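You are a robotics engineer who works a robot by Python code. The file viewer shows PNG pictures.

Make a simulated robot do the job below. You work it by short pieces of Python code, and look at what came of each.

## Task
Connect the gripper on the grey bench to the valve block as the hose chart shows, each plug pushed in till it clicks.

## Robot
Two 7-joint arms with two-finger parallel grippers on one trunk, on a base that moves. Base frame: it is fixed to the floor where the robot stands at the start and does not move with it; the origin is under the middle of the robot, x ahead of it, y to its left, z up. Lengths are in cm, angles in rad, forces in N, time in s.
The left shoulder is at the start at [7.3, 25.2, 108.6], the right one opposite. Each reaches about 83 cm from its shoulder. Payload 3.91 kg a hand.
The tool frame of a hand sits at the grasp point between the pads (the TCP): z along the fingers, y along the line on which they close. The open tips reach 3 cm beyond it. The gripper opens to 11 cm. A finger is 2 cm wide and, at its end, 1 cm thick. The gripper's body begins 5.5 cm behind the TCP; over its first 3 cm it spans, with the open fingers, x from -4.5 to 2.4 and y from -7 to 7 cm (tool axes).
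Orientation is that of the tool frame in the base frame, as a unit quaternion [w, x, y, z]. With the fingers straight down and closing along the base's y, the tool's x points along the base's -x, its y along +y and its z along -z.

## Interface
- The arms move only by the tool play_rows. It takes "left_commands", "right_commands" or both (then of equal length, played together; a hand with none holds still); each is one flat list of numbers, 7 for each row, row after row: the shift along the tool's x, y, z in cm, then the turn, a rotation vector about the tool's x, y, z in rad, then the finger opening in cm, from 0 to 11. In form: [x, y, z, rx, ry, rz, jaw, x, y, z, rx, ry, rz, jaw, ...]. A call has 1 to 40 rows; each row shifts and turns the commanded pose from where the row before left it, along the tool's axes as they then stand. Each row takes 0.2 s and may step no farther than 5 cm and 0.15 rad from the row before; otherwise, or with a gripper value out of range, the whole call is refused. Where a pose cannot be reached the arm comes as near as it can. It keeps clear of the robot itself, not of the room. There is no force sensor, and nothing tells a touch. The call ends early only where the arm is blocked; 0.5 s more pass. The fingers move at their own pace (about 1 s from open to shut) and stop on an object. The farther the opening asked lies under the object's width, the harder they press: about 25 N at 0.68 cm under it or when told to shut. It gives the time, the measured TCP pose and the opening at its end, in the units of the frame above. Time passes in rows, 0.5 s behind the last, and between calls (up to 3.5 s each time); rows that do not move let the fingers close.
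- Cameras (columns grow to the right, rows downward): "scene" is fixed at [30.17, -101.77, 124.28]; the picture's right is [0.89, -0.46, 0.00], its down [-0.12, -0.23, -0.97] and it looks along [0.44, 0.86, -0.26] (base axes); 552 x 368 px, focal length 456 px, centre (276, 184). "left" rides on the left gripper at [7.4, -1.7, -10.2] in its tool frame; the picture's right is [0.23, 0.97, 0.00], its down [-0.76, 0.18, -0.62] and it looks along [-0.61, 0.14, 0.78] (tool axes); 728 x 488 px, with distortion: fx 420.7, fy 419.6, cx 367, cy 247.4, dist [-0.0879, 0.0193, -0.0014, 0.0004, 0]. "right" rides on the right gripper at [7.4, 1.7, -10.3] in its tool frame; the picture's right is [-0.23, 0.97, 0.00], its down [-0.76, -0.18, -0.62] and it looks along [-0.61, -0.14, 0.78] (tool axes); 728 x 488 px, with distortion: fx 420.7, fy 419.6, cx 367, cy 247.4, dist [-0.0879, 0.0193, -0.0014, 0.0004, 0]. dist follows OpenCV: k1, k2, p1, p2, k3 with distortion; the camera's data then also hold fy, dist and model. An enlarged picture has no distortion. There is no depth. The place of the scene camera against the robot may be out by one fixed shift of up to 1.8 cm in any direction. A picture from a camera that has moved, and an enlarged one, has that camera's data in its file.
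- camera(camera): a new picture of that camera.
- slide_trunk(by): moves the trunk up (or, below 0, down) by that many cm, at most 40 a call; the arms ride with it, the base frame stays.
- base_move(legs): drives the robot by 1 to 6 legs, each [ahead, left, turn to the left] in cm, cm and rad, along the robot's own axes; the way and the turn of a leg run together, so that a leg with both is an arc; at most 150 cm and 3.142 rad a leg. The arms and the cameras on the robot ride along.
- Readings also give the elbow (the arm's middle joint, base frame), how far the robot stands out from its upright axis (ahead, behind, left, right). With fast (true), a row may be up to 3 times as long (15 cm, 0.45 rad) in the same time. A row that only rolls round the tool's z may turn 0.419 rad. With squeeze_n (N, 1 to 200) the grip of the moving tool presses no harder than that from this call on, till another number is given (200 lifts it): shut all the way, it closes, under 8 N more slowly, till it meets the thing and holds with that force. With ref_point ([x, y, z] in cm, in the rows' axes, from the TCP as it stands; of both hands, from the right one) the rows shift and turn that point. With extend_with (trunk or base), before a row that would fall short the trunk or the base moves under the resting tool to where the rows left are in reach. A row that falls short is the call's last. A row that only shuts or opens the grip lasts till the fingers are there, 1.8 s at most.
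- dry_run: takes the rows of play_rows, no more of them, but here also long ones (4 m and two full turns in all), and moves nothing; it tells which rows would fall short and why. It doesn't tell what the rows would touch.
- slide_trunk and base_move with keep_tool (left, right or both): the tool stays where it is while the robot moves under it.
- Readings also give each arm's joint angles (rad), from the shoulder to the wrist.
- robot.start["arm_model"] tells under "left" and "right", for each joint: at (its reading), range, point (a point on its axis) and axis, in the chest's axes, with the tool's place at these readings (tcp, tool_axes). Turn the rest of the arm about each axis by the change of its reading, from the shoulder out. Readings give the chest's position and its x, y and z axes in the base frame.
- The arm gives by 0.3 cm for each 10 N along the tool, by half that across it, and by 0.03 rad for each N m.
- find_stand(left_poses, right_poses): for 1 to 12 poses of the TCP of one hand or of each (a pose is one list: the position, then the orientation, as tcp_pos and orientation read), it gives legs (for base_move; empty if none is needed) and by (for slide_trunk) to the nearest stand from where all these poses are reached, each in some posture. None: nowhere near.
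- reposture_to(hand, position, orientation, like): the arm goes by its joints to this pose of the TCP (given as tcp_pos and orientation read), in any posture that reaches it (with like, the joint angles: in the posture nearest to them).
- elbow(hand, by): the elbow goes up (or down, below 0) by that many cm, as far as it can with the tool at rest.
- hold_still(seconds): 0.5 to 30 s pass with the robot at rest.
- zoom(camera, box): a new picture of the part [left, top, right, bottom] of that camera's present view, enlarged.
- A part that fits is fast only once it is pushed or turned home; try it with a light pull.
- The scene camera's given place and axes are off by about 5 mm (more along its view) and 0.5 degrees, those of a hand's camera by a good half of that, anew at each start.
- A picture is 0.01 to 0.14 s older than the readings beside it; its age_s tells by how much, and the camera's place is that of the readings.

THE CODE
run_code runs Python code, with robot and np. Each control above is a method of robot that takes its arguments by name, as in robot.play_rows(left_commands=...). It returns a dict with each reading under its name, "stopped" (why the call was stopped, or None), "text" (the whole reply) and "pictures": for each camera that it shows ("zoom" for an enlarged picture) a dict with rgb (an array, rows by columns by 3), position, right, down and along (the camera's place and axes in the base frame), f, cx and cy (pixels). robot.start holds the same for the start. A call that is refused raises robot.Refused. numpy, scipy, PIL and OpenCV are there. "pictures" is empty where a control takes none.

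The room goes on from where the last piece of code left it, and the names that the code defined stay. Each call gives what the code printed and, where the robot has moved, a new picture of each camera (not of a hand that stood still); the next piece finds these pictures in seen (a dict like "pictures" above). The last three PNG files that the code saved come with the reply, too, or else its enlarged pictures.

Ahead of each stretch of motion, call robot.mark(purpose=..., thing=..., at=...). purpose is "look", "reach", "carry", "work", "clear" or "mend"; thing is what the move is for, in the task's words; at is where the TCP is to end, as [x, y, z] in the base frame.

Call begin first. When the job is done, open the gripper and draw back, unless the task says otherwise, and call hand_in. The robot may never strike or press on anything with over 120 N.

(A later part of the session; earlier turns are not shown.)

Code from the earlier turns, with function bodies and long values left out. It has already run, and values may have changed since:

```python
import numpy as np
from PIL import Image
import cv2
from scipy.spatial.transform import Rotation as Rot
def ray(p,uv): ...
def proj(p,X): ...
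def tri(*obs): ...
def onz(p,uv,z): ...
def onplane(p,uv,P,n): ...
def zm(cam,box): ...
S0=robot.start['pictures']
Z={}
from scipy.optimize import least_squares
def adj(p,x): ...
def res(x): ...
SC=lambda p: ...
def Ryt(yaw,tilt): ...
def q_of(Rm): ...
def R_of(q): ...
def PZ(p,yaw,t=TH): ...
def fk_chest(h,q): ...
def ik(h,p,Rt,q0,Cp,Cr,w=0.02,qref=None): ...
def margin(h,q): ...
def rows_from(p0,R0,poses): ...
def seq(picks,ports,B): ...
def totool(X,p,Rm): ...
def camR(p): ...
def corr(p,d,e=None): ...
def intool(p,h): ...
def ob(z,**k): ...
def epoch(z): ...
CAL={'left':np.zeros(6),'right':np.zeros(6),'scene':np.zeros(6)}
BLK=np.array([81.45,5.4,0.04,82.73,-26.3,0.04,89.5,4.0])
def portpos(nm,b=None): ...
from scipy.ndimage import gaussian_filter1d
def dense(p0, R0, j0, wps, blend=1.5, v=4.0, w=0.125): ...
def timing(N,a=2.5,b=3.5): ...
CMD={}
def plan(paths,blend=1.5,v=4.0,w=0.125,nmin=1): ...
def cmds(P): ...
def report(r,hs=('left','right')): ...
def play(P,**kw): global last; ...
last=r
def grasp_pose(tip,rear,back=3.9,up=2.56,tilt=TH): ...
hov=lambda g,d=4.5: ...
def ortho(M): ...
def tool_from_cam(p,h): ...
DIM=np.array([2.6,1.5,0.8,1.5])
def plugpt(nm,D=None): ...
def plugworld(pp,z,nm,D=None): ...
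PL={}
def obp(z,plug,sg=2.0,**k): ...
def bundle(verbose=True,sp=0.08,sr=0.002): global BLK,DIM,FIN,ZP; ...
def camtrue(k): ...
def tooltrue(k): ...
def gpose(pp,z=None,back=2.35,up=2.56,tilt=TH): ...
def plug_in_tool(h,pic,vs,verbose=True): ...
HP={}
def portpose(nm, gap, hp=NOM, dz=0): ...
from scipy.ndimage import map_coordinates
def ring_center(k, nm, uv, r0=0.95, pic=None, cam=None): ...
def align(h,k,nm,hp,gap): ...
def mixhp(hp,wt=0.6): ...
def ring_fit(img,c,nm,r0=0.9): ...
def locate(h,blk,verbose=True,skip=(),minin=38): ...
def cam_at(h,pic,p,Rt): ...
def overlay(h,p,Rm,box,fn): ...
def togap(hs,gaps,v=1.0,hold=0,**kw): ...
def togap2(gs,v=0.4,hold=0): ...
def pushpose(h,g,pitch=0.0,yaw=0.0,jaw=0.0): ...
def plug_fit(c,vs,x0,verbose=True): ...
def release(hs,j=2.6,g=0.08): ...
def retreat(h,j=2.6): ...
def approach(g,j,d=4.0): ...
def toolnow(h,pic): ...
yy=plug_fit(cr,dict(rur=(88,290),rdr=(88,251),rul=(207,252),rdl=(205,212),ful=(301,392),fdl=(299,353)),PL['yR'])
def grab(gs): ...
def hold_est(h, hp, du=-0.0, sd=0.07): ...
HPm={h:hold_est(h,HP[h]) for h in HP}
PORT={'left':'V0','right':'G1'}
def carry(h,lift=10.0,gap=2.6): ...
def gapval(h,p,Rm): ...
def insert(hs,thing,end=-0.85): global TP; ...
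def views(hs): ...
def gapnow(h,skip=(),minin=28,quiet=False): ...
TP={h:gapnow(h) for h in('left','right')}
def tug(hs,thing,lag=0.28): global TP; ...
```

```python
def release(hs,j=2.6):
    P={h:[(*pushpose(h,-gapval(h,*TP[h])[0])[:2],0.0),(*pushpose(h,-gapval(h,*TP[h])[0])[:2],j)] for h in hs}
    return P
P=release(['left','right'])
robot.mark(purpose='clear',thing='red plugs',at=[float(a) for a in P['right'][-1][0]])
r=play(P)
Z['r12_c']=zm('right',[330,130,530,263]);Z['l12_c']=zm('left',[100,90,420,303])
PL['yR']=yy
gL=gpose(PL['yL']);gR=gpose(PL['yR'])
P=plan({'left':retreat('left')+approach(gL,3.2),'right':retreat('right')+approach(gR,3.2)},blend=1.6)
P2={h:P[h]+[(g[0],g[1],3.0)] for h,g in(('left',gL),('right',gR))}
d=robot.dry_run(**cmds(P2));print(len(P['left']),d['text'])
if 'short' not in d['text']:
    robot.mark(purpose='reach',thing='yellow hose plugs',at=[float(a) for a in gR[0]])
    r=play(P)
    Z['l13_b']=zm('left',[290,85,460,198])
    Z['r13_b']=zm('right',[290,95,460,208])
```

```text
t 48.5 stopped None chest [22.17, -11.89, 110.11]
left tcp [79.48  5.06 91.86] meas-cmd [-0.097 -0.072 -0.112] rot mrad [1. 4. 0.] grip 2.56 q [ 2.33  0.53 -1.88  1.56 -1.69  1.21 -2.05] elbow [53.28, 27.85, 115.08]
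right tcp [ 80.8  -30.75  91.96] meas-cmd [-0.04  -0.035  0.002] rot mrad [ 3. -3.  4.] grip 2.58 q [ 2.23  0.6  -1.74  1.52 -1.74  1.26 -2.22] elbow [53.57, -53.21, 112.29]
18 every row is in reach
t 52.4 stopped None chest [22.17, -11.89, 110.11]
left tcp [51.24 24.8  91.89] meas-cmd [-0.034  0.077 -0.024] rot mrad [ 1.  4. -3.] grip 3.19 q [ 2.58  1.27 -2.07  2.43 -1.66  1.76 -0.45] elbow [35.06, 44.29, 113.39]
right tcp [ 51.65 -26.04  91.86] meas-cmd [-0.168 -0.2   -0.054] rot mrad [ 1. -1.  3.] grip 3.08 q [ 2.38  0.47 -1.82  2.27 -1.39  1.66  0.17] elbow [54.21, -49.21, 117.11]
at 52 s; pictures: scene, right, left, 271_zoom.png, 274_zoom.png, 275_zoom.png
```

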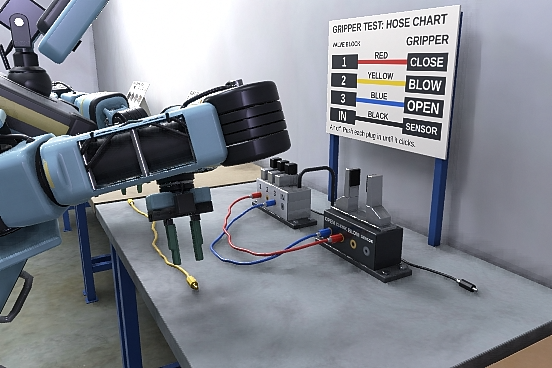

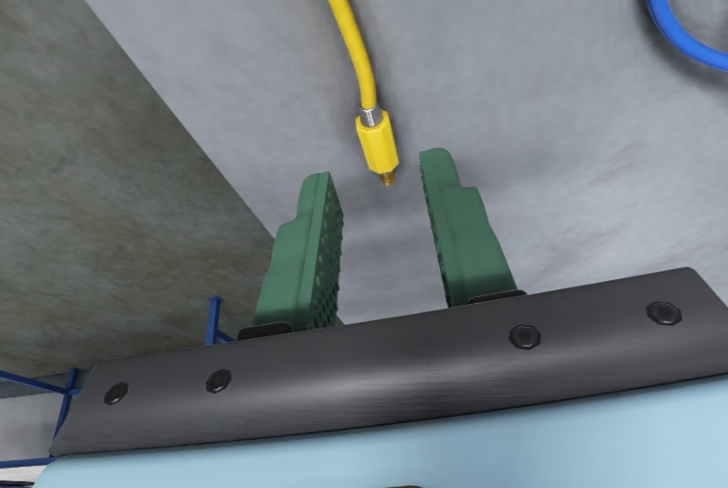

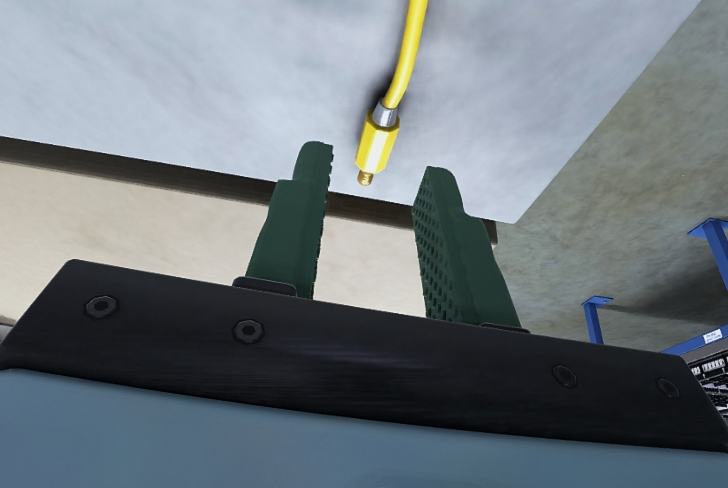

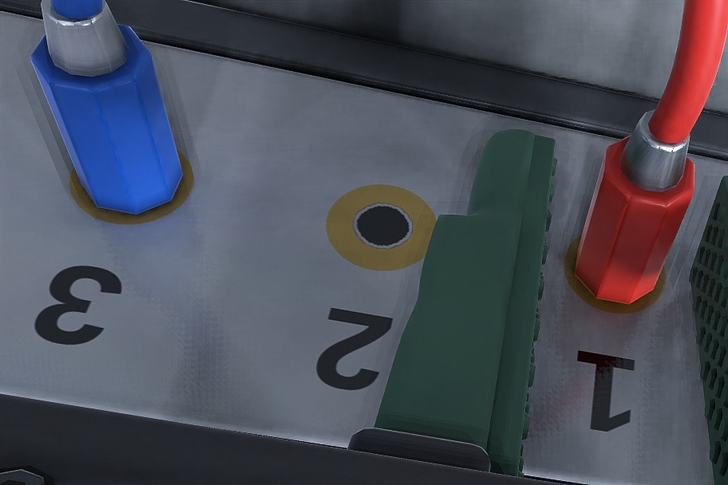

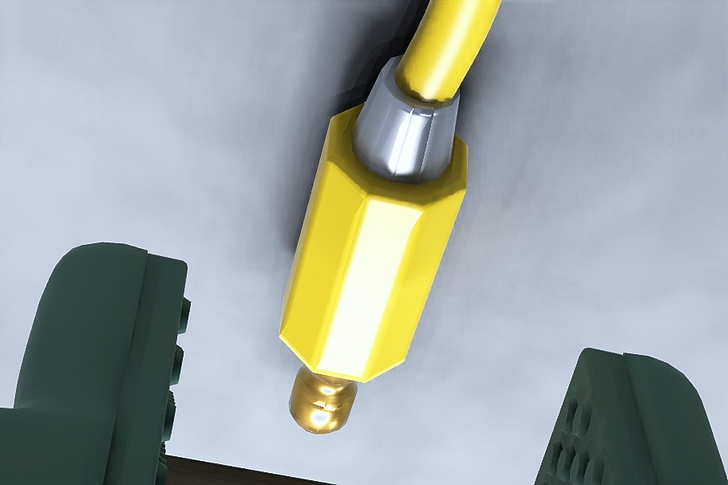

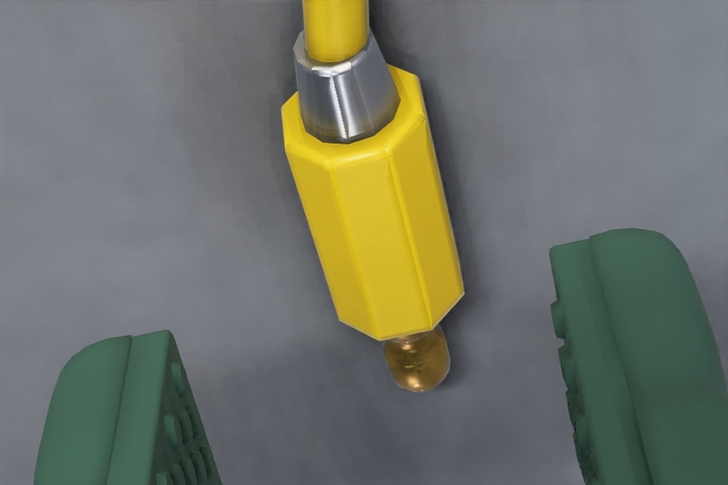

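```python
TN={'left':toolnow('left',Z['l13_b']),'right':toolnow('right',Z['r13_b'])}
cl=cam_at('left',Z['l13_b'],*TN['left']);cr=cam_at('right',Z['r13_b'],*TN['right'])
PL['yL']=plug_fit(cl,dict(rtr=(367,194),rtl=(424,208),rur=(328,158),rul=(467,187),rdr=(331,118),rdl=(468,145),ftr=(314,371),ftl=(365,383),fur=(279,335),ful=(405,361)),PL['yL'])
PL['yR']=plug_fit(cr,dict(rtr=(328,165),rtl=(388,153),rur=(285,150),rul=(424,113),rdr=(282,107),rdl=(418,76),ftr=(380,342),ftl=(432,330),fur=(339,320),ful=(465,293)),PL['yR'])
for h in TN:CMD[h]=(*TN[h],CMD[h][2])
gL=gpose(PL['yL'],back=2.42,up=2.53);gR=gpose(PL['yR'],back=2.38)
P=grab({'left':(gL[0],gL[1],2.5),'right':(gR[0],gR[1],2.5)});print(len(P['left']))
robot.mark(purpose='reach',thing='yellow hose plugs',at=[float(a) for a in gR[0]])
r=play(P)
Z['l14_b']=zm('left',[300,135,460,242])
Z['r14_b']=zm('right',[300,138,460,245])
```

```text
left cam-cmd [ 0.102  0.005 -0.08 ] tcp-cmd [-0.034  0.077 -0.024]
right cam-cmd [ 0.025 -0.033  0.007] tcp-cmd [-0.168 -0.2   -0.054]
plug [51.037 28.562  1.586] rms 0.9
plug [ 51.869 -29.521  -1.557] rms 1.2
6
t 54.0 stopped None chest [22.17, -11.9, 110.14]
left tcp [51.03 26.04 88.17] meas-cmd [-0.042 -0.102  0.044] rot mrad [-1.  1.  1.] grip 1.3 q [ 2.49  1.32 -2.12  2.43 -1.79  1.7  -0.47] elbow [34.36, 44.69, 111.77]
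right tcp [ 51.77 -27.21  88.39] meas-cmd [-0.065 -0.068  0.234] rot mrad [ 1. -1.  2.] grip 1.27 q [ 2.33  0.5  -1.9   2.28 -1.5   1.62  0.17] elbow [54.35, -50.32, 114.97]
at 54 s; pictures: scene, right, left, 278_zoom.png, 279_zoom.png
```

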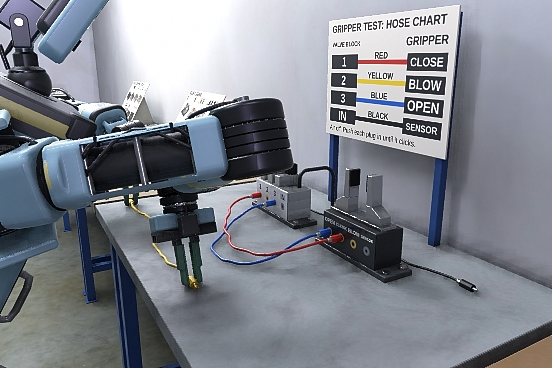

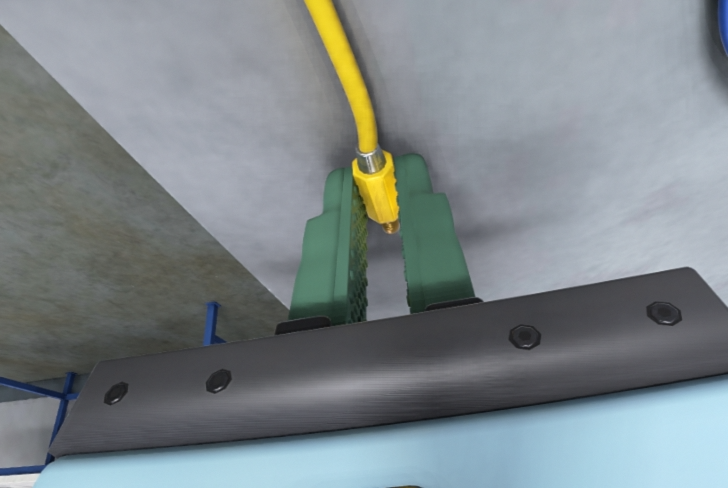

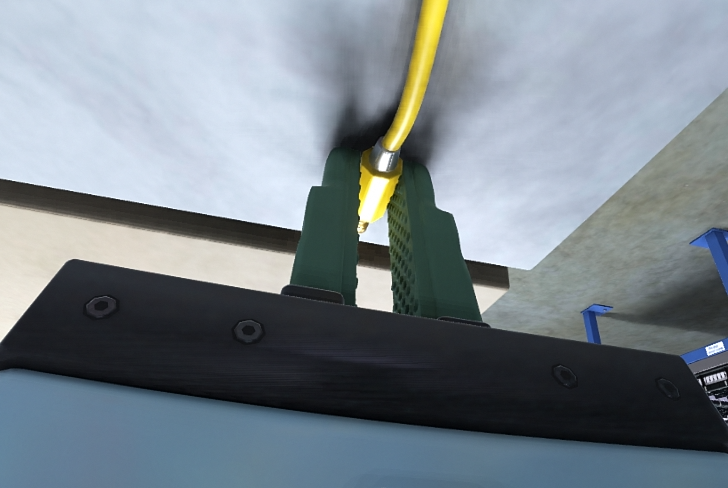

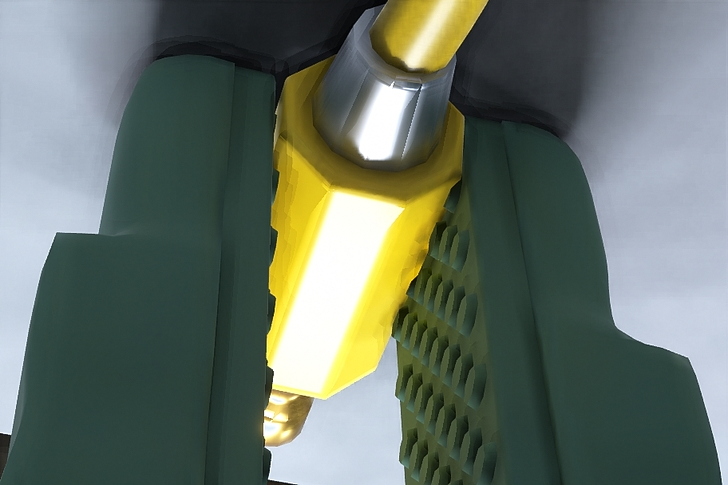

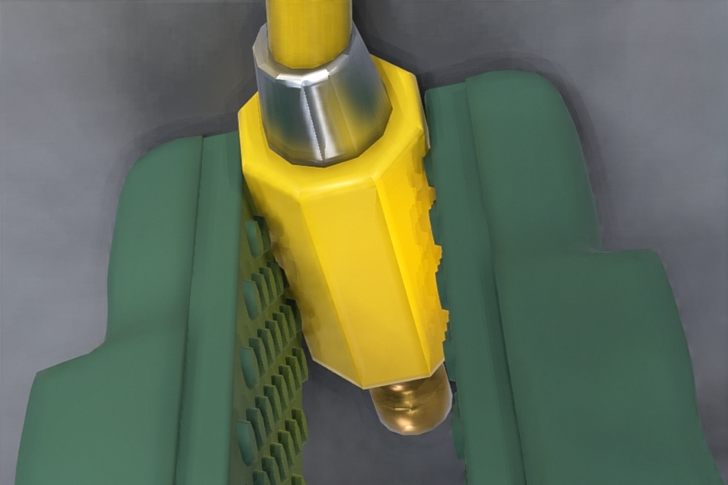

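```python
HP['left']=plug_in_tool('left',Z['l14_b'],dict(rtr=(332,186),rtl=(406,205),rur=(277,135),rul=(461,177),rdr=(285,79),rdl=(464,117),ftl=(326,399),ful=(376,369)))
HP['right']=plug_in_tool('right',Z['r14_b'],dict(rtr=(299,194),rtl=(375,180),rur=(242,170),rul=(423,130),rdr=(238,111),rdl=(415,76),ftr=(364,390),ftl=(430,376),fur=(312,359)))
HPm={'left':hold_est('left',HP['left'],du=0.0),'right':hold_est('right',HP['right'],du=-0.08)}
OFF={'left':np.array([0,-0.03,0.05]),'right':np.array([0,0.035,0.035])}
PORT={'left':'V1','right':'G2'}
P=plan({h:carry(h,lift=11) for h in('left','right')},blend=2.2)
d=robot.dry_run(**cmds(P));print(len(P['left']),d['text'])
if 'short' not in d['text']:
    robot.mark(purpose='carry',thing='yellow hose to port 2 and BLOW',at=[float(a) for a in P['right'][-1][0]])
    r=play(P)
    TP={h:gapnow(h) for h in('left','right')}
    overlay('left',*TP['left'],[290,150,455,260],'oL.png');overlay('right',*TP['right'],[300,155,465,265],'oR.png')
```

```text
left plug front in tool [-1.42   0.008  3.309] rot [-0.002 -0.003 -0.009] sd [0.049 0.017 0.076 0.01  0.008 0.005] rms px 1.3
right plug front in tool [-1.299 -0.023  3.371] rot [ 0.001 -0.012 -0.004] sd [0.053 0.014 0.077 0.01  0.008 0.005] rms px 1.3
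left along/left/up against nominal [ 0.081  0.003 -0.036]
right along/left/up against nominal [-0.024 -0.018 -0.128]
20 every row is in reach
t 58.5 stopped None chest [22.2, -11.84, 110.34]
left tcp [76.93  1.23 92.08] meas-cmd [-0.096  0.18   0.11 ] rot mrad [-2. -9.  3.] grip 1.29 q [ 2.32  0.49 -1.86  1.64 -1.72  1.25 -1.91] elbow [54.09, 26.54, 115.08]
right tcp [ 78.34 -35.05  92.2 ] meas-cmd [-0.089 -0.225  0.141] rot mrad [ 3.  5. -2.] grip 1.27 q [ 2.23  0.74 -1.73  1.64 -1.74  1.28 -2.24] elbow [51.0, -57.42, 112.03]
left rings [('V1', np.float64(0.901), 30), ('V2', np.float64(0.904), 61), ('V3', np.float64(0.906), 91)] corr [-0.056 -0.042  0.043] [-0.1 -0.  -0.4] cost 0.6
left plug front - port [-2.686  0.071  0.203] gap if concentric 2.415 commanded [-2.601 -0.03   0.05 ] axis [1.    0.001 0.005]
right rings [('G0', np.float64(0.922), 63), ('G1', np.float64(0.925), 63), ('G2', np.float64(0.99), 32)] corr [ 0.036 -0.12   0.089] [-0.8 -0.3 -0.1] cost 3.2
right plug front - port [-2.617 -0.222  0.216] gap if concentric 2.329 commanded [-2.599  0.035  0.035] axis [ 1.    -0.001 -0.002]
at 58 s; pictures: scene, right, left, oL.png, oR.png
```

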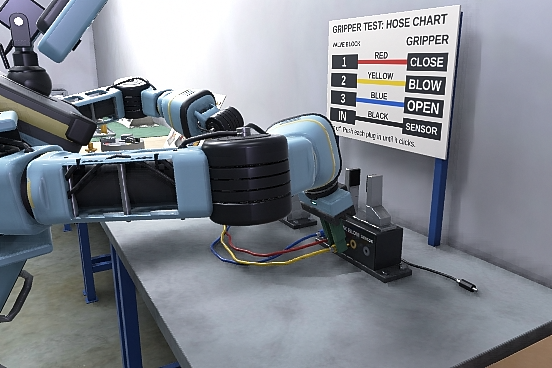

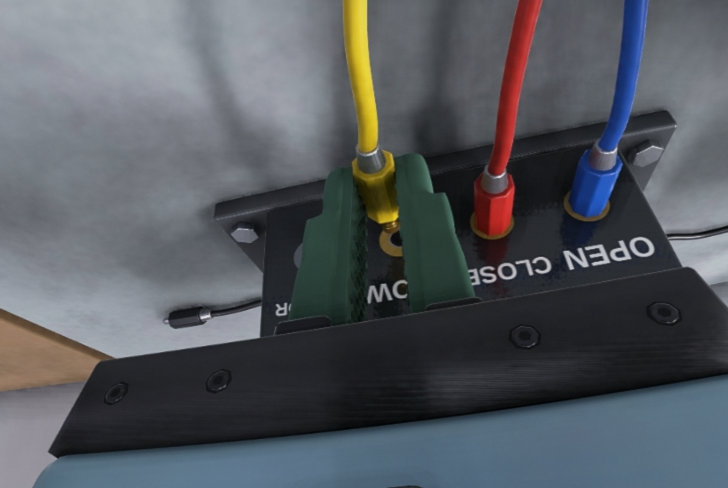

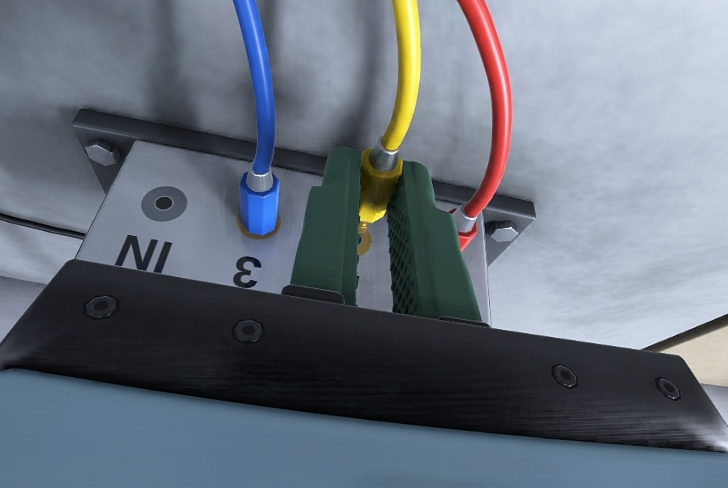

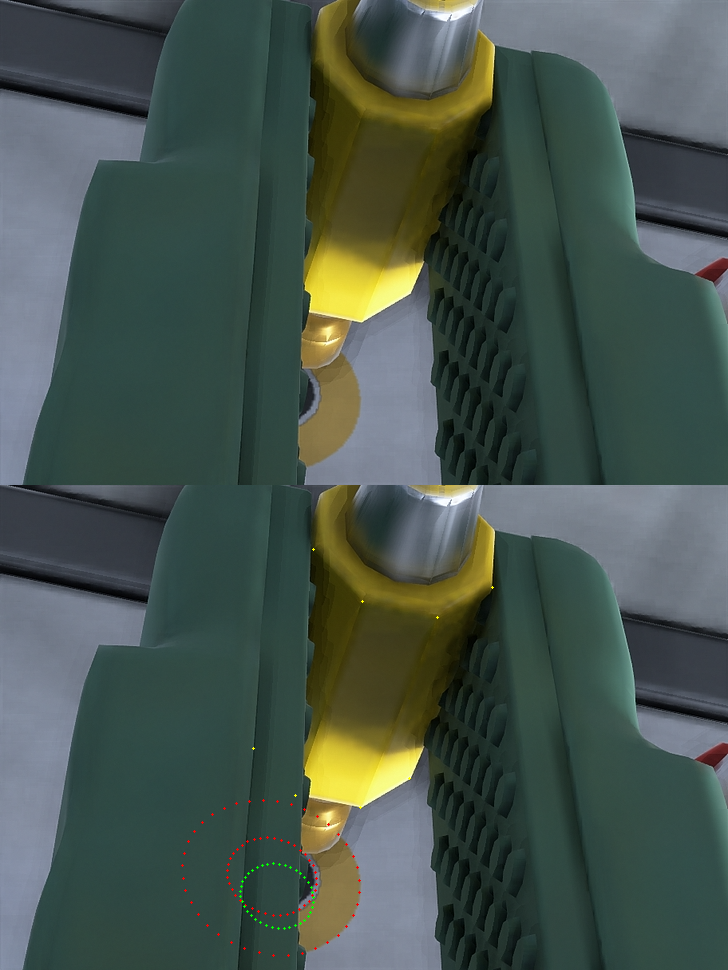

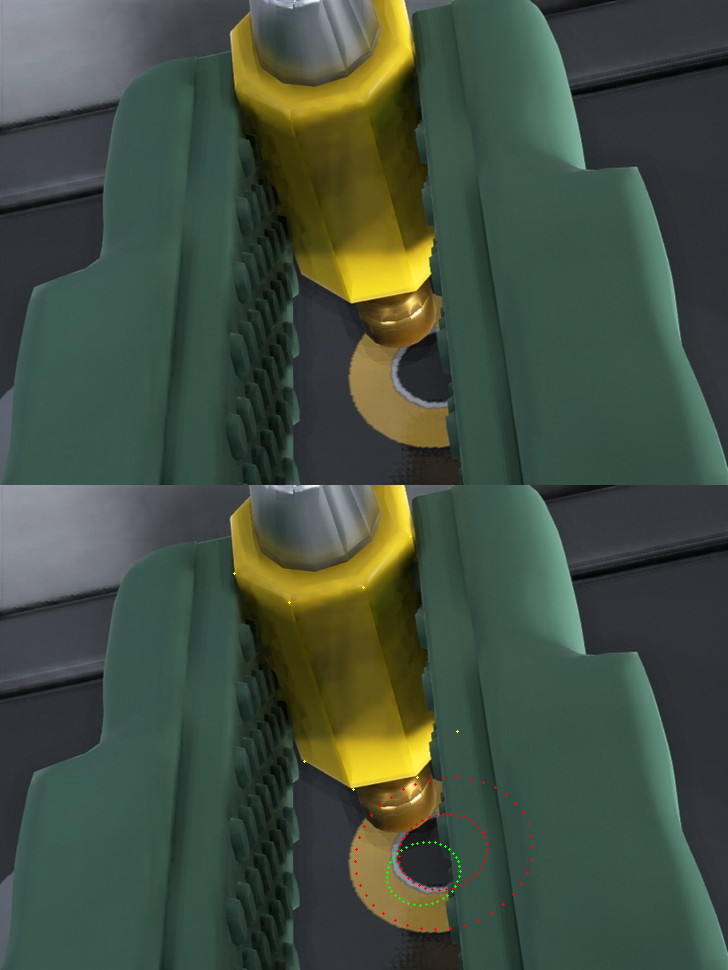

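```python
def ring_fit(img,c,nm,r0=None):
    img=img.astype(float);r0=0.904 if nm[0]=='V' else(0.908 if nm[1]=='3' else 0.916)
    y=BLK[2] if nm[0]=='V' else BLK[5];nn=np.array([np.cos(y),np.sin(y),0]);e1=np.array([-nn[1],nn[0],0]);e2=np.array([0,0,1.])
    C=portpos(nm).copy()
    for it,wd in enumerate((0.36,0.2,0.1,0.08)):
        th=np.linspace(0,2*np.pi,90,endpoint=False);rr=np.linspace(r0-wd,r0+wd,61);E=[]
        for t in th:
            d=np.cos(t)*e1+np.sin(t)*e2;px=proj(c,C+rr[:,None]*d)
            if px.min()<1 or px[:,0].max()>img.shape[1]-2 or px[:,1].max()>img.shape[0]-2:continue
            col=np.stack([map_coordinates(img[:,:,i],[px[:,1]-.5,px[:,0]-.5],order=1) for i in range(3)],1)
            if ((col[:,1]>col[:,0]*1.2)&(col[:,1]>col[:,2]*1.08)).any():continue
            if nm[1]!='3': g=-gaussian_filter1d((col[:,0]-col[:,2])/(col.sum(1)+20)*300,2.0,order=1)
            else: g=gaussian_filter1d(col.mean(1),2.0,order=1)*(1 if nm[0]=='V' else -1)
            i=np.argmax(g[3:-3])+3
            if g[i]<0.5:continue
            E.append([rr[i]*np.cos(t),rr[i]*np.sin(t)])
        if len(E)<15:return None
        E=np.array(E)
        s=least_squares(lambda x:(np.hypot(E[:,0]-x[0],E[:,1]-x[1])-r0)/(0.015 if it else 0.05),[0,0],loss='cauchy')
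        C=C+s.x[0]*e1+s.x[1]*e2
    return proj(c,C),r0,int((np.abs(s.fun)<1.5).sum())
TP={h:gapnow(h,minin=24) for h in('left','right')}
overlay('right',*TP['right'],[340,150,640,280],'oR.png')
```

```text
left rings [('V1', 0.904, 28), ('V2', 0.904, 60), ('V3', 0.904, 90)] corr [-0.061 -0.04   0.046] [-0.2 -0.  -0.4] cost 0.6
left plug front - port [-2.691  0.073  0.206] gap if concentric 2.417 commanded [-2.601 -0.03   0.05 ] axis [1.    0.001 0.005]
right rings [('G0', 0.916, 61), ('G1', 0.916, 60), ('G2', 0.916, 35), ('G3', 0.908, 24)] corr [ 0.11  -0.076  0.014] [ 0.1 -0.2 -0.7] cost 1.5
right plug front - port [-2.542 -0.18   0.142] gap if concentric 2.353 commanded [-2.599  0.035  0.035] axis [ 1.    -0.002 -0.002]
at 58 s; pictures: oR.png
```

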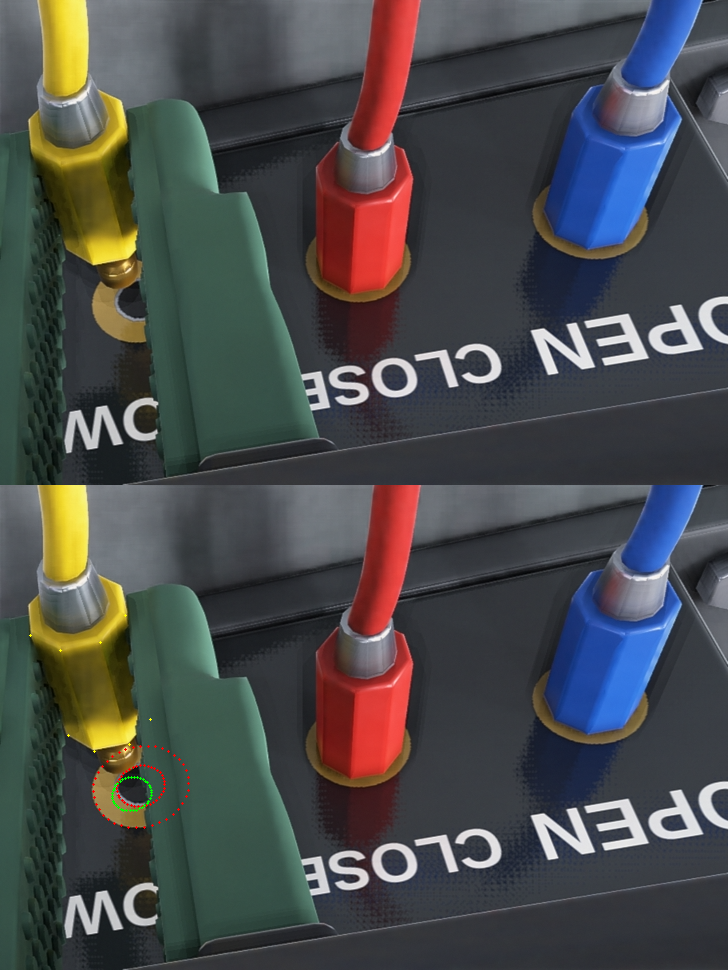

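```python
insert(['left','right'],'yellow plugs into port 2 and BLOW');views(['left','right'])
```

```text
t 60.3 stopped None chest [22.17, -11.84, 110.24]
left tcp [78.91  1.09 91.94] meas-cmd [-0.202 -0.032 -0.014] rot mrad [1. 7. 5.] grip 1.29 q [ 2.3   0.45 -1.85  1.53 -1.7   1.24 -1.98] elbow [54.33, 25.09, 114.43]
right tcp [ 80.33 -34.83  92.15] meas-cmd [-0.184 -0.078  0.106] rot mrad [-3. -5. -1.] grip 1.27 q [ 2.23  0.7  -1.75  1.56 -1.74  1.25 -2.27] elbow [51.39, -55.91, 112.51]
left rings [('V2', 0.904, 63), ('V3', 0.904, 90)] corr [-0.023 -0.004  0.002] [-0.   0.  -0.1] cost 0.0
left plug front - port [-0.719 -0.027  0.061] gap if concentric 0.638 commanded [-0.501 -0.03   0.047] axis [1.    0.003 0.002]
right rings [('G0', 0.916, 63), ('G1', 0.916, 60), ('G3', 0.908, 62)] corr [-0.009 -0.002 -0.014] [ 0.5  0.  -0.4] cost 0.2
right plug front - port [-0.685  0.033  0.04 ] gap if concentric 0.631 commanded [-0.499  0.035  0.032] axis [ 1.    -0.001  0.007]
t 61.4 stopped None chest [21.75, -11.89, 110.35]
left tcp [79.58  1.11 92.04] meas-cmd [-0.853 -0.059  0.12 ] rot mrad [ 7. 22. -4.] grip 1.29 q [ 2.29  0.43 -1.84  1.48 -1.69  1.24 -2.03] elbow [55.02, 24.79, 114.65]
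right tcp [ 80.89 -34.65  92.08] meas-cmd [-0.944  0.056  0.07 ] rot mrad [-3. 14. -3.] grip 1.27 q [ 2.22  0.67 -1.75  1.5  -1.72  1.25 -2.3 ] elbow [51.94, -55.29, 112.22]
left rings [('V0', 0.904, 36), ('V2', 0.904, 65), ('V3', 0.904, 90)] corr [-0.017  0.033 -0.036] [ 1.2  0.1 -1.1] cost 0.8
left plug front - port [-0.062 -0.026  0.057] gap if concentric -0.013 commanded [ 0.849 -0.03   0.039] axis [ 1.    -0.003  0.002]
right rings [('G0', 0.916, 62), ('G1', 0.916, 60), ('G3', 0.908, 77)] corr [ 0.027 -0.099 -0.015] [-0.2 -0.  -0.4] cost 0.8
right plug front - port [-0.037  0.028  0.045] gap if concentric -0.023 commanded [0.851 0.035 0.024] axis [ 1.    -0.003  0.006]
at 61 s; pictures: scene, right, left, oL.png, oR.png
```

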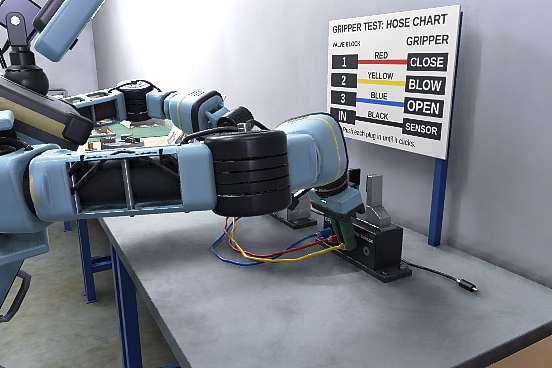

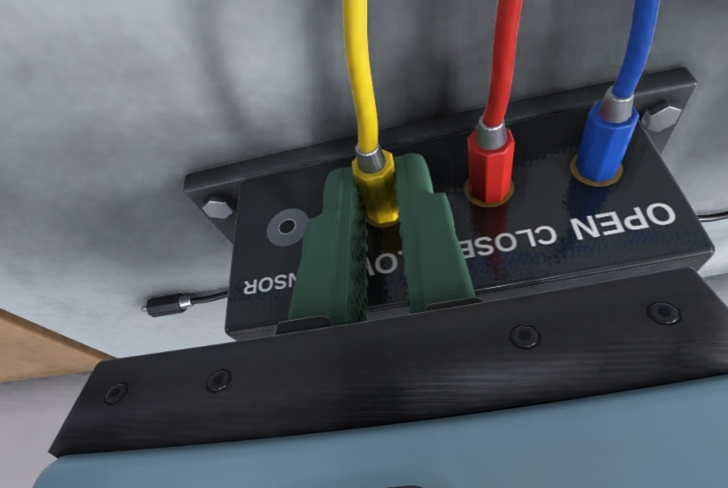

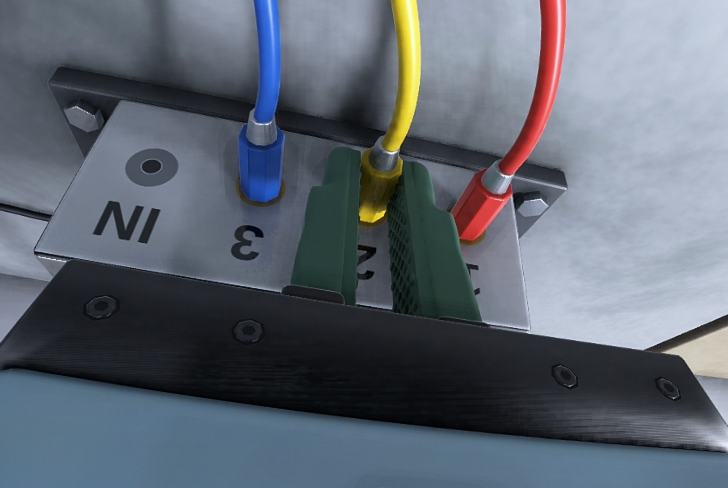

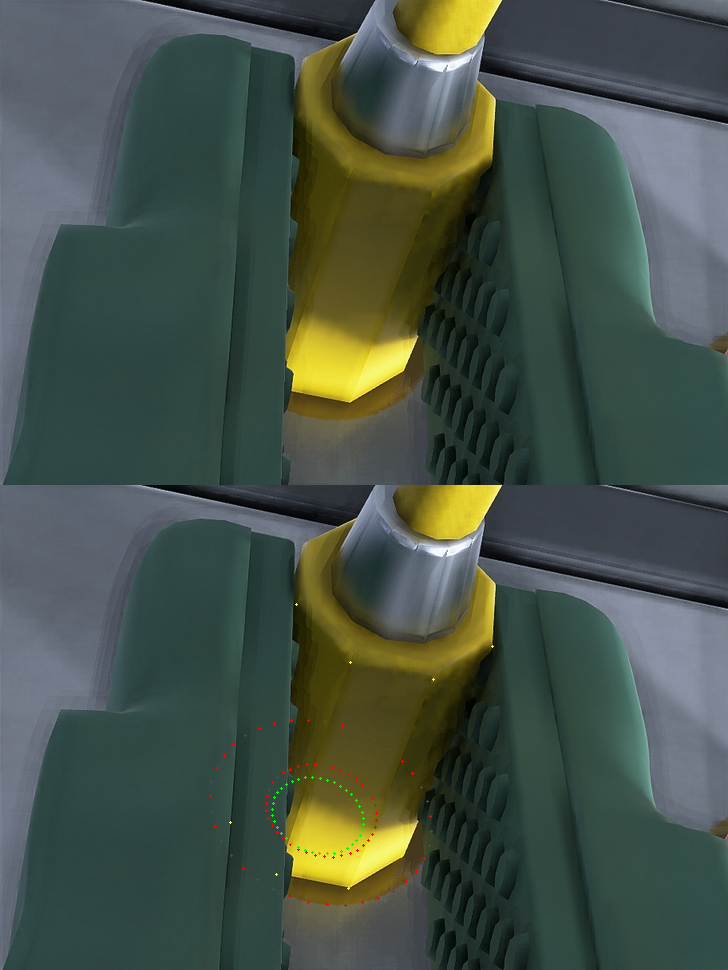

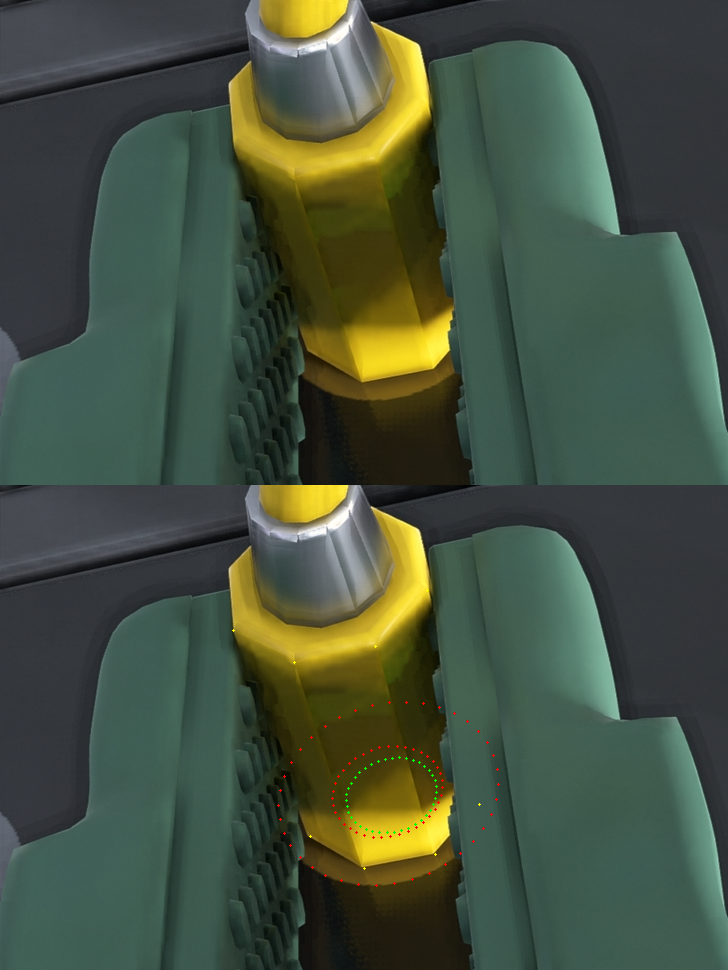

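```python
tug(['left','right'],'light pull on the yellow plugs',0.32)
Z['r15_k']=zm('right',[120,265,250,345]);TK=TP['right']
Z['s15']=zm('scene',[0,0,276,368])
Z['s15_k']=zm('scene',[420,255,512,316])
```

```text
t 62.0 stopped None chest [22.45, -11.86, 110.27]
left tcp [79.58  1.11 92.05] meas-cmd [ 0.316 -0.017  0.055] rot mrad [ 2. -1.  1.] grip 1.29 q [ 2.3   0.44 -1.84  1.51 -1.69  1.25 -2.  ] elbow [54.96, 25.09, 114.89]
right tcp [ 80.88 -34.67  92.08] meas-cmd [ 0.188  0.077 -0.003] rot mrad [  1. -10.  -1.] grip 1.27 q [ 2.23  0.69 -1.74  1.53 -1.72  1.25 -2.29] elbow [51.86, -55.68, 112.28]
left rings [('V0', 0.904, 36), ('V2', 0.904, 65), ('V3', 0.904, 90)] corr [-0.047  0.013 -0.046] [ 0.6  0.1 -0.7] cost 0.5
left plug front - port [-0.064 -0.027  0.063] gap if concentric -0.019 commanded [-0.383 -0.03   0.056] axis [ 1.     0.    -0.007]
right rings [('G0', 0.916, 66), ('G1', 0.916, 62), ('G3', 0.908, 77)] corr [ 0.032 -0.093 -0.033] [ 0.1  0.  -0.4] cost 0.8
right plug front - port [-0.04   0.028  0.049] gap if concentric -0.024 commanded [-0.356  0.035  0.041] axis [ 1.    -0.002 -0.001]
at 62 s; pictures: scene, 337_zoom.png, 338_zoom.png, 339_zoom.png
```

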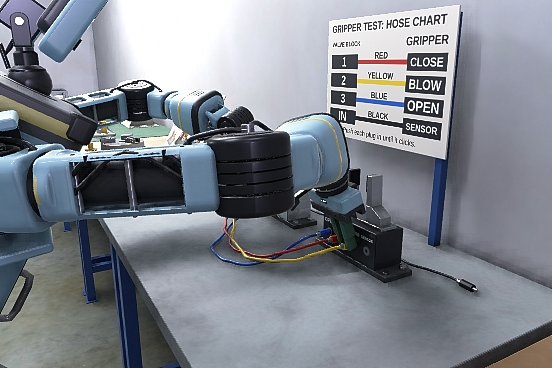

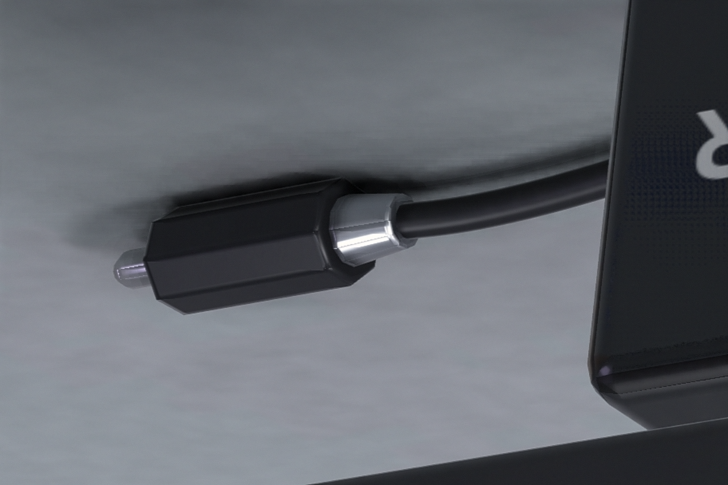

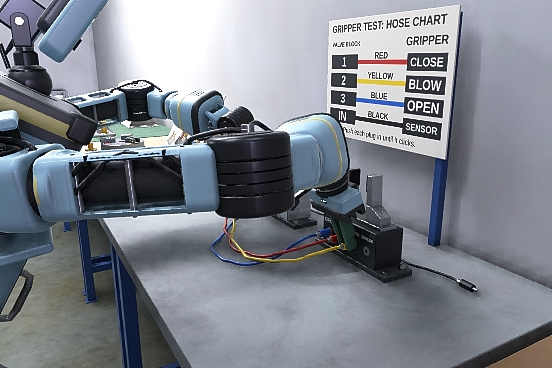

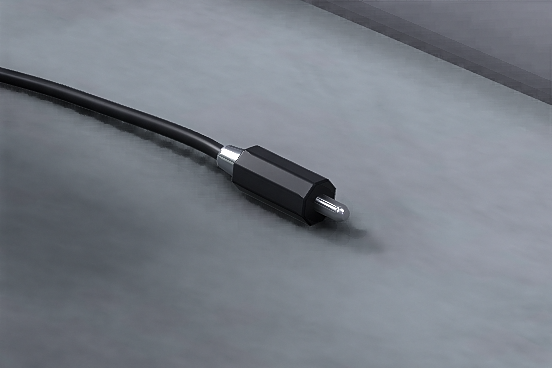

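```python
Z['s16']=zm('scene',[0,215,230,368])
c=corr(S0['scene'],CAL['scene'])
im=np.ascontiguousarray(Z['s16']['rgb'].copy());cz=corr(Z['s16'],CAL['scene'])
for y,col in((-12,(0,255,0)),(-27,(255,0,0))):
    for x in(25,30,35,40):
        for z in(70,75,80,85,90,95):
            u=proj(cz,[x,y,z]);cv2.circle(im,(int(u[0]),int(u[1])),2 if z!=85 else 4,col,-1)
Image.fromarray(im).resize((1104,736),Image.BICUBIC).save('t.png')
ck=cam_at('right',Z['r15_k'],*TK);cs=corr(Z['s15_k'],CAL['scene'])
kt=tri((ck,(114,271)),(cs,(348,214)));kr=tri((ck,(407,221)),(cs,(221,156)));print(kt,kr,np.linalg.norm(kt[0]-kr[0]))
d=kt[0]-kr[0];print(np.arctan2(d[1],d[0]))
a,b,ps,_=fk_chest('right',[2,1,-1.6,0.035,0,0,0]);print('max shoulder-wrist',[np.linalg.norm(np.diff(fk_chest('right',[2,1,-1.6,q4,0,0,0])[2][[1,5]],axis=0)).round(1) for q4 in(0.035,0.3,0.5,0.7,0.9)])
print(last['chest position'],last['robot x, y, heading'],last['stands out'])
```

```text
(array([ 95.46 , -54.865,  85.581]), [0.053, 0.053]) (array([ 95.287, -50.416,  85.54 ]), [0.016, 0.016]) 4.4517727196272885
-1.5318598950869406
max shoulder-wrist [np.float64(64.1), np.float64(64.2), np.float64(63.5), np.float64(62.2), np.float64(60.2)]
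[22.45, -11.86, 110.27] [16.78, -12.14, 0.005] [66.3, 30.4, 44.3, 51.3]
at 62 s; pictures: t.png
```

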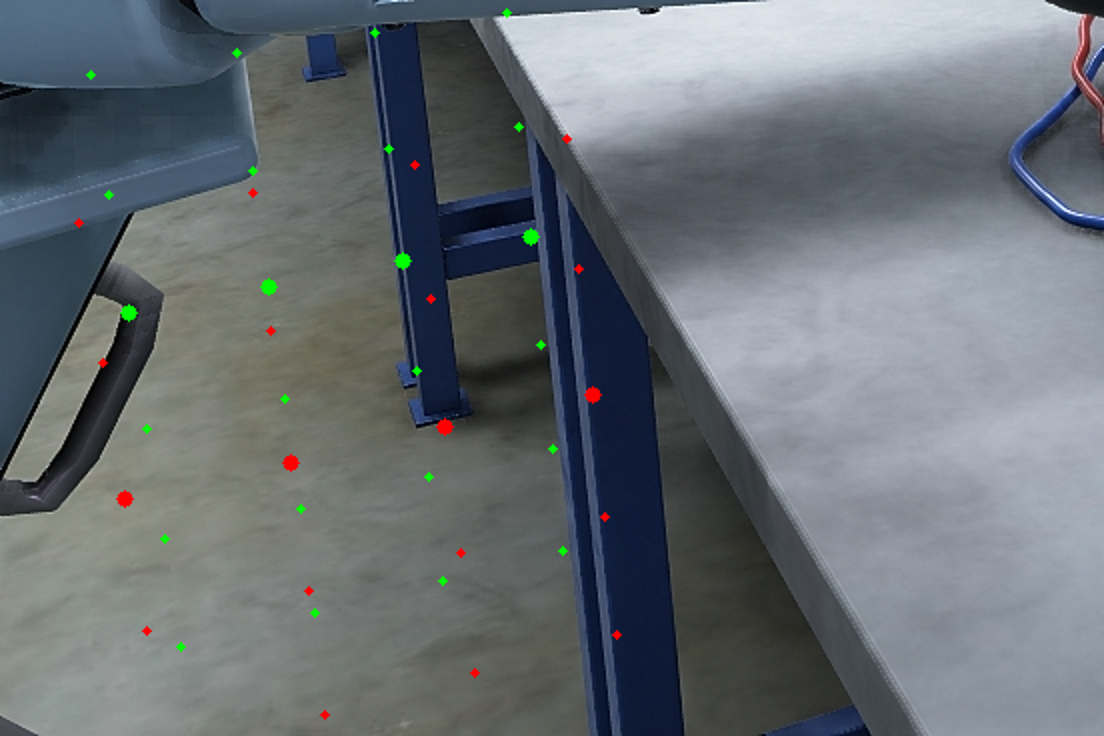

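```python
c=corr(S0['scene'],CAL['scene'])
print('post R',onz(c,(429,243),84.9),onz(c,(434,246),84.9),onz(c,(440,244),84.9))
P=release(['left','right'])
robot.mark(purpose='clear',thing='yellow plugs',at=[float(a) for a in P['right'][-1][0]])
r=play(P)
d=kt[0]-kr[0];ky=np.arctan2(d[1],d[0]);kf=kr[0][:2]+(DIM[0]+DIM[2])*np.array([np.cos(ky),np.sin(ky)]);PL['kA']=np.r_[kf,ky]
gR=gpose(PL['kA']);print(gR[0])
P=plan({'left':retreat('left')+[(np.array([53,27,104.]),Ryt(-0.4,np.radians(28)),11)],'right':retreat('right')+[(np.array([74,-52,100.]),gR[1],3.2)]},blend=1.8)
d=robot.dry_run(**cmds(P));print(len(P['left']),d['text'])
Bd=np.array([10.8,-2.5,0])
P2={'right':P['right']+[(gR[0]-gR[1][:,2]*4-Bd,gR[1],3),(gR[0]-Bd,gR[1],3)]}
d2=robot.dry_run(**cmds(P2));print(d2['text'])
if 'short' not in d['text']+d2['text']:
    robot.mark(purpose='reach',thing='black lead plug',at=[float(a) for a in gR[0]])
    r=play(P)
```

```text
post R [105.391 -33.677  84.9  ] [105.083 -35.463  84.9  ] [107.136 -35.252  84.9  ]
t 62.7 stopped None chest [22.17, -11.91, 110.3]
left tcp [79.59  1.04 91.96] meas-cmd [ 0.029 -0.097 -0.01 ] rot mrad [-4. -1.  0.] grip 2.59 q [ 2.29  0.44 -1.84  1.51 -1.7   1.24 -2.  ] elbow [54.61, 25.09, 114.57]
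right tcp [ 81.18 -34.66  91.93] meas-cmd [ 0.193  0.076 -0.129] rot mrad [ 3. -4. -4.] grip 2.6 q [ 2.22  0.68 -1.74  1.52 -1.73  1.25 -2.29] elbow [51.6, -55.51, 112.37]
[ 95.328 -51.474  88.156]
17 every row is in reach
every row is in reach
t 66.6 stopped None chest [22.44, -11.86, 109.71]
left tcp [ 52.98  27.04 104.15] meas-cmd [-0.02  0.04  0.15] rot mrad [ 1. -0. -4.] grip 10.88 q [ 2.66  1.72 -1.59  2.37 -1.38  1.52 -2.85] elbow [22.61, 46.52, 107.56]
right tcp [ 73.89 -52.02  99.81] meas-cmd [-0.11 -0.02 -0.19] rot mrad [ 4. -3.  3.] grip 3.18 q [ 2.42  0.88 -1.76  1.5  -1.68  1.81 -1.04] elbow [47.0, -60.82, 115.22]
at 67 s; pictures: scene, right, left
```

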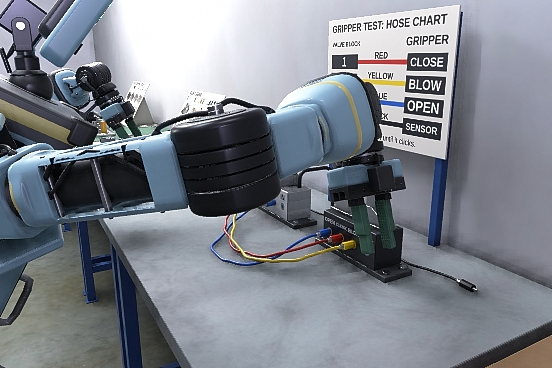

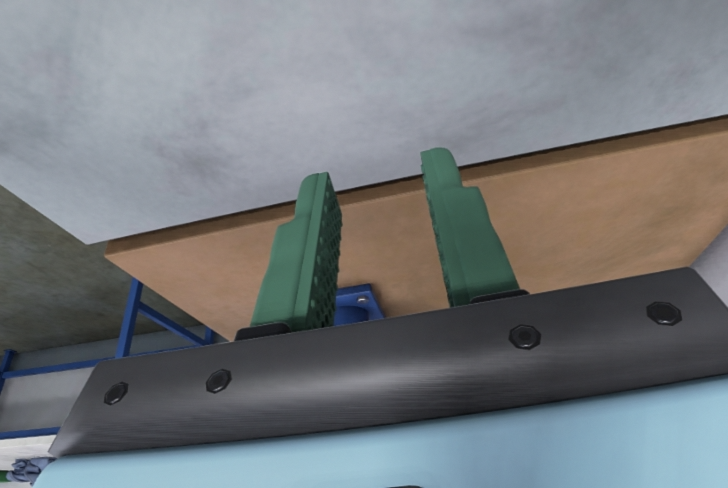

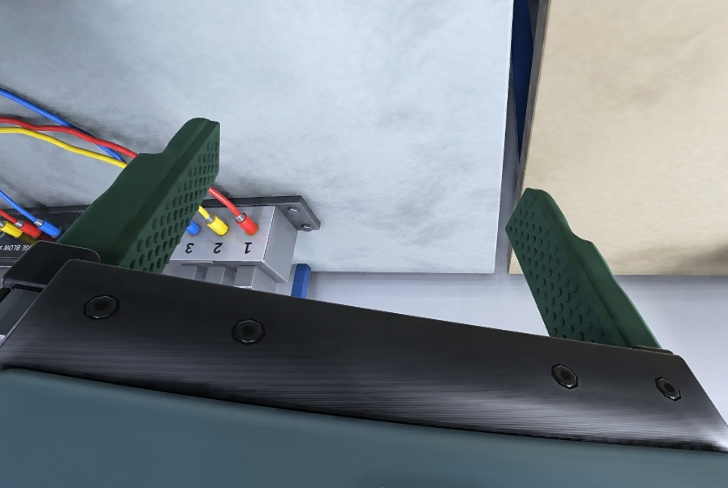

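```python
r=robot.base_move(legs=[[10.8,-2.5,0]]);last=r;print(r['text'])
def resync(h,j):
    pic=robot.camera(camera=h)['pictures'][h];pc,Rc=tool_from_cam(pic,h);pm=np.array(last[h+'_tcp_pos']);Rm=R_of(last[h+'_orientation'])
    CMD[h]=((pc+pm)/2,Rot.from_matrix([Rc,Rm]).mean().as_matrix(),j);print(h,pc,pm)
resync('left',11.0);resync('right',3.2)
Z['l17']=zm('left',[120,120,360,280])
```

```text
time_s: 68.2
left_tcp_pos: [63.85, 24.34, 104.08]
left_orientation: [0.237, 0.196, 0.95, -0.049]
left_grip_width: 10.88
left_joint angles: [2.658, 1.714, -1.592, 2.372, -1.379, 1.518, -2.847]
left_elbow: [32.93, 44.27, 107.61]
right_tcp_pos: [84.58, -54.68, 99.89]
right_orientation: [0.124, 0.683, 0.71, -0.119]
right_grip_width: 3.18
right_joint angles: [2.417, 0.88, -1.765, 1.499, -1.679, 1.812, -1.045]
right_elbow: [57.61, -63.13, 115.47]
trunk travel left (down, up): [-35.0, 16.4]
robot x, y, heading: [27.1, -14.32, -0.001]
stands out: [62.7, 30.6, 65.3, 56.2]
chest position: [33.16, -14.39, 109.48]
chest axes: [[0.8591, 0.0022, -0.5118], [-0.0025, 1.0, 0.0002], [0.5118, 0.0011, 0.8591]]
left [ 63.938  24.317 104.072] [ 63.85  24.34 104.08]
right [ 84.651 -54.566  99.796] [ 84.58 -54.68  99.89]
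at 68 s; pictures: scene, right, left, 350_zoom.png
```

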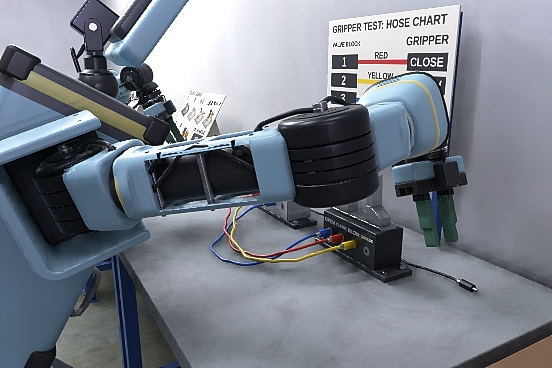

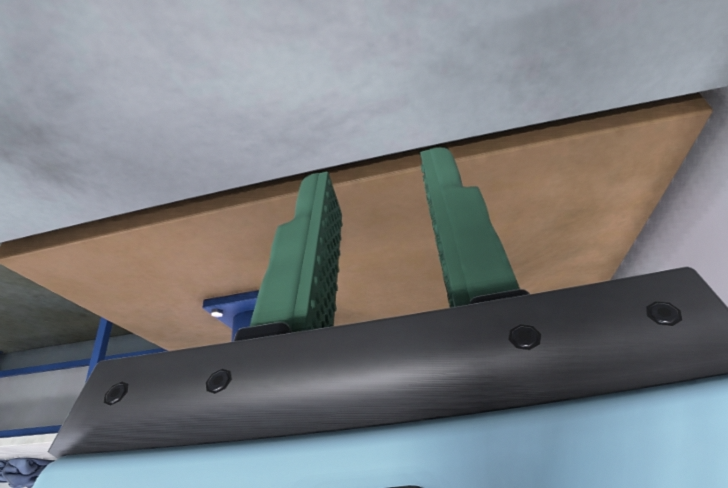

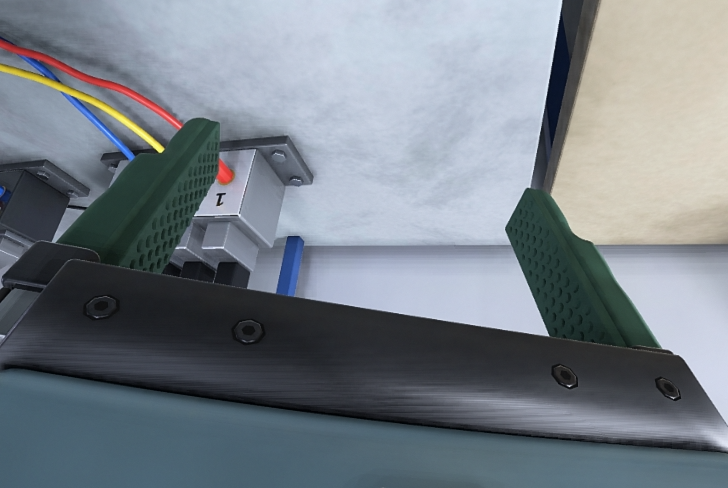

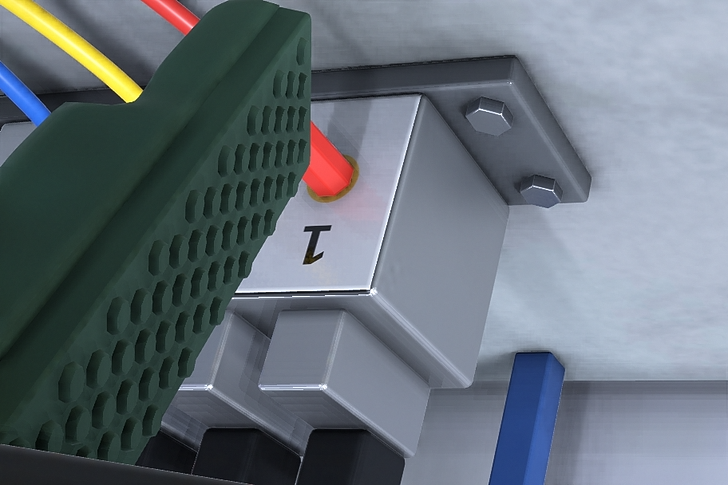

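```python
cl=corr(Z['l17'],CAL['left'])
for uv in[(509,208),(495,280),(485,330)]:print('shadow edge',onz(cl,uv,85.6))
P=plan({'right':[(gR[0]-gR[1][:,2]*8+[-1,-2,0],gR[1],3.2),(gR[0]-gR[1][:,2]*4,gR[1],3.2)]},blend=2,v=3.5)
d=robot.dry_run(**cmds({'right':P['right']+[(gR[0],gR[1],3)]}));print(len(P['right']),d['text'])
if 'short' not in d['text']:
    r=play(P)
    Z['r18_b']=zm('right',[290,95,460,208])
```

```text
shadow edge [89.574  7.277 85.6  ]
shadow edge [95.04   4.412 85.6  ]
shadow edge [99.661  1.976 85.6  ]
8 every row is in reach
t 70.0 stopped None chest [33.13, -14.37, 109.49]
right tcp [ 95.27 -50.12  91.9 ] meas-cmd [-0.005 -0.013 -0.014] rot mrad [ 2. -2.  0.] grip 3.18 q [ 2.21  0.5  -1.77  0.9  -1.73  1.63 -1.22] elbow [65.42, -52.77, 111.26]
at 70 s; pictures: scene, right, 354_zoom.png
```

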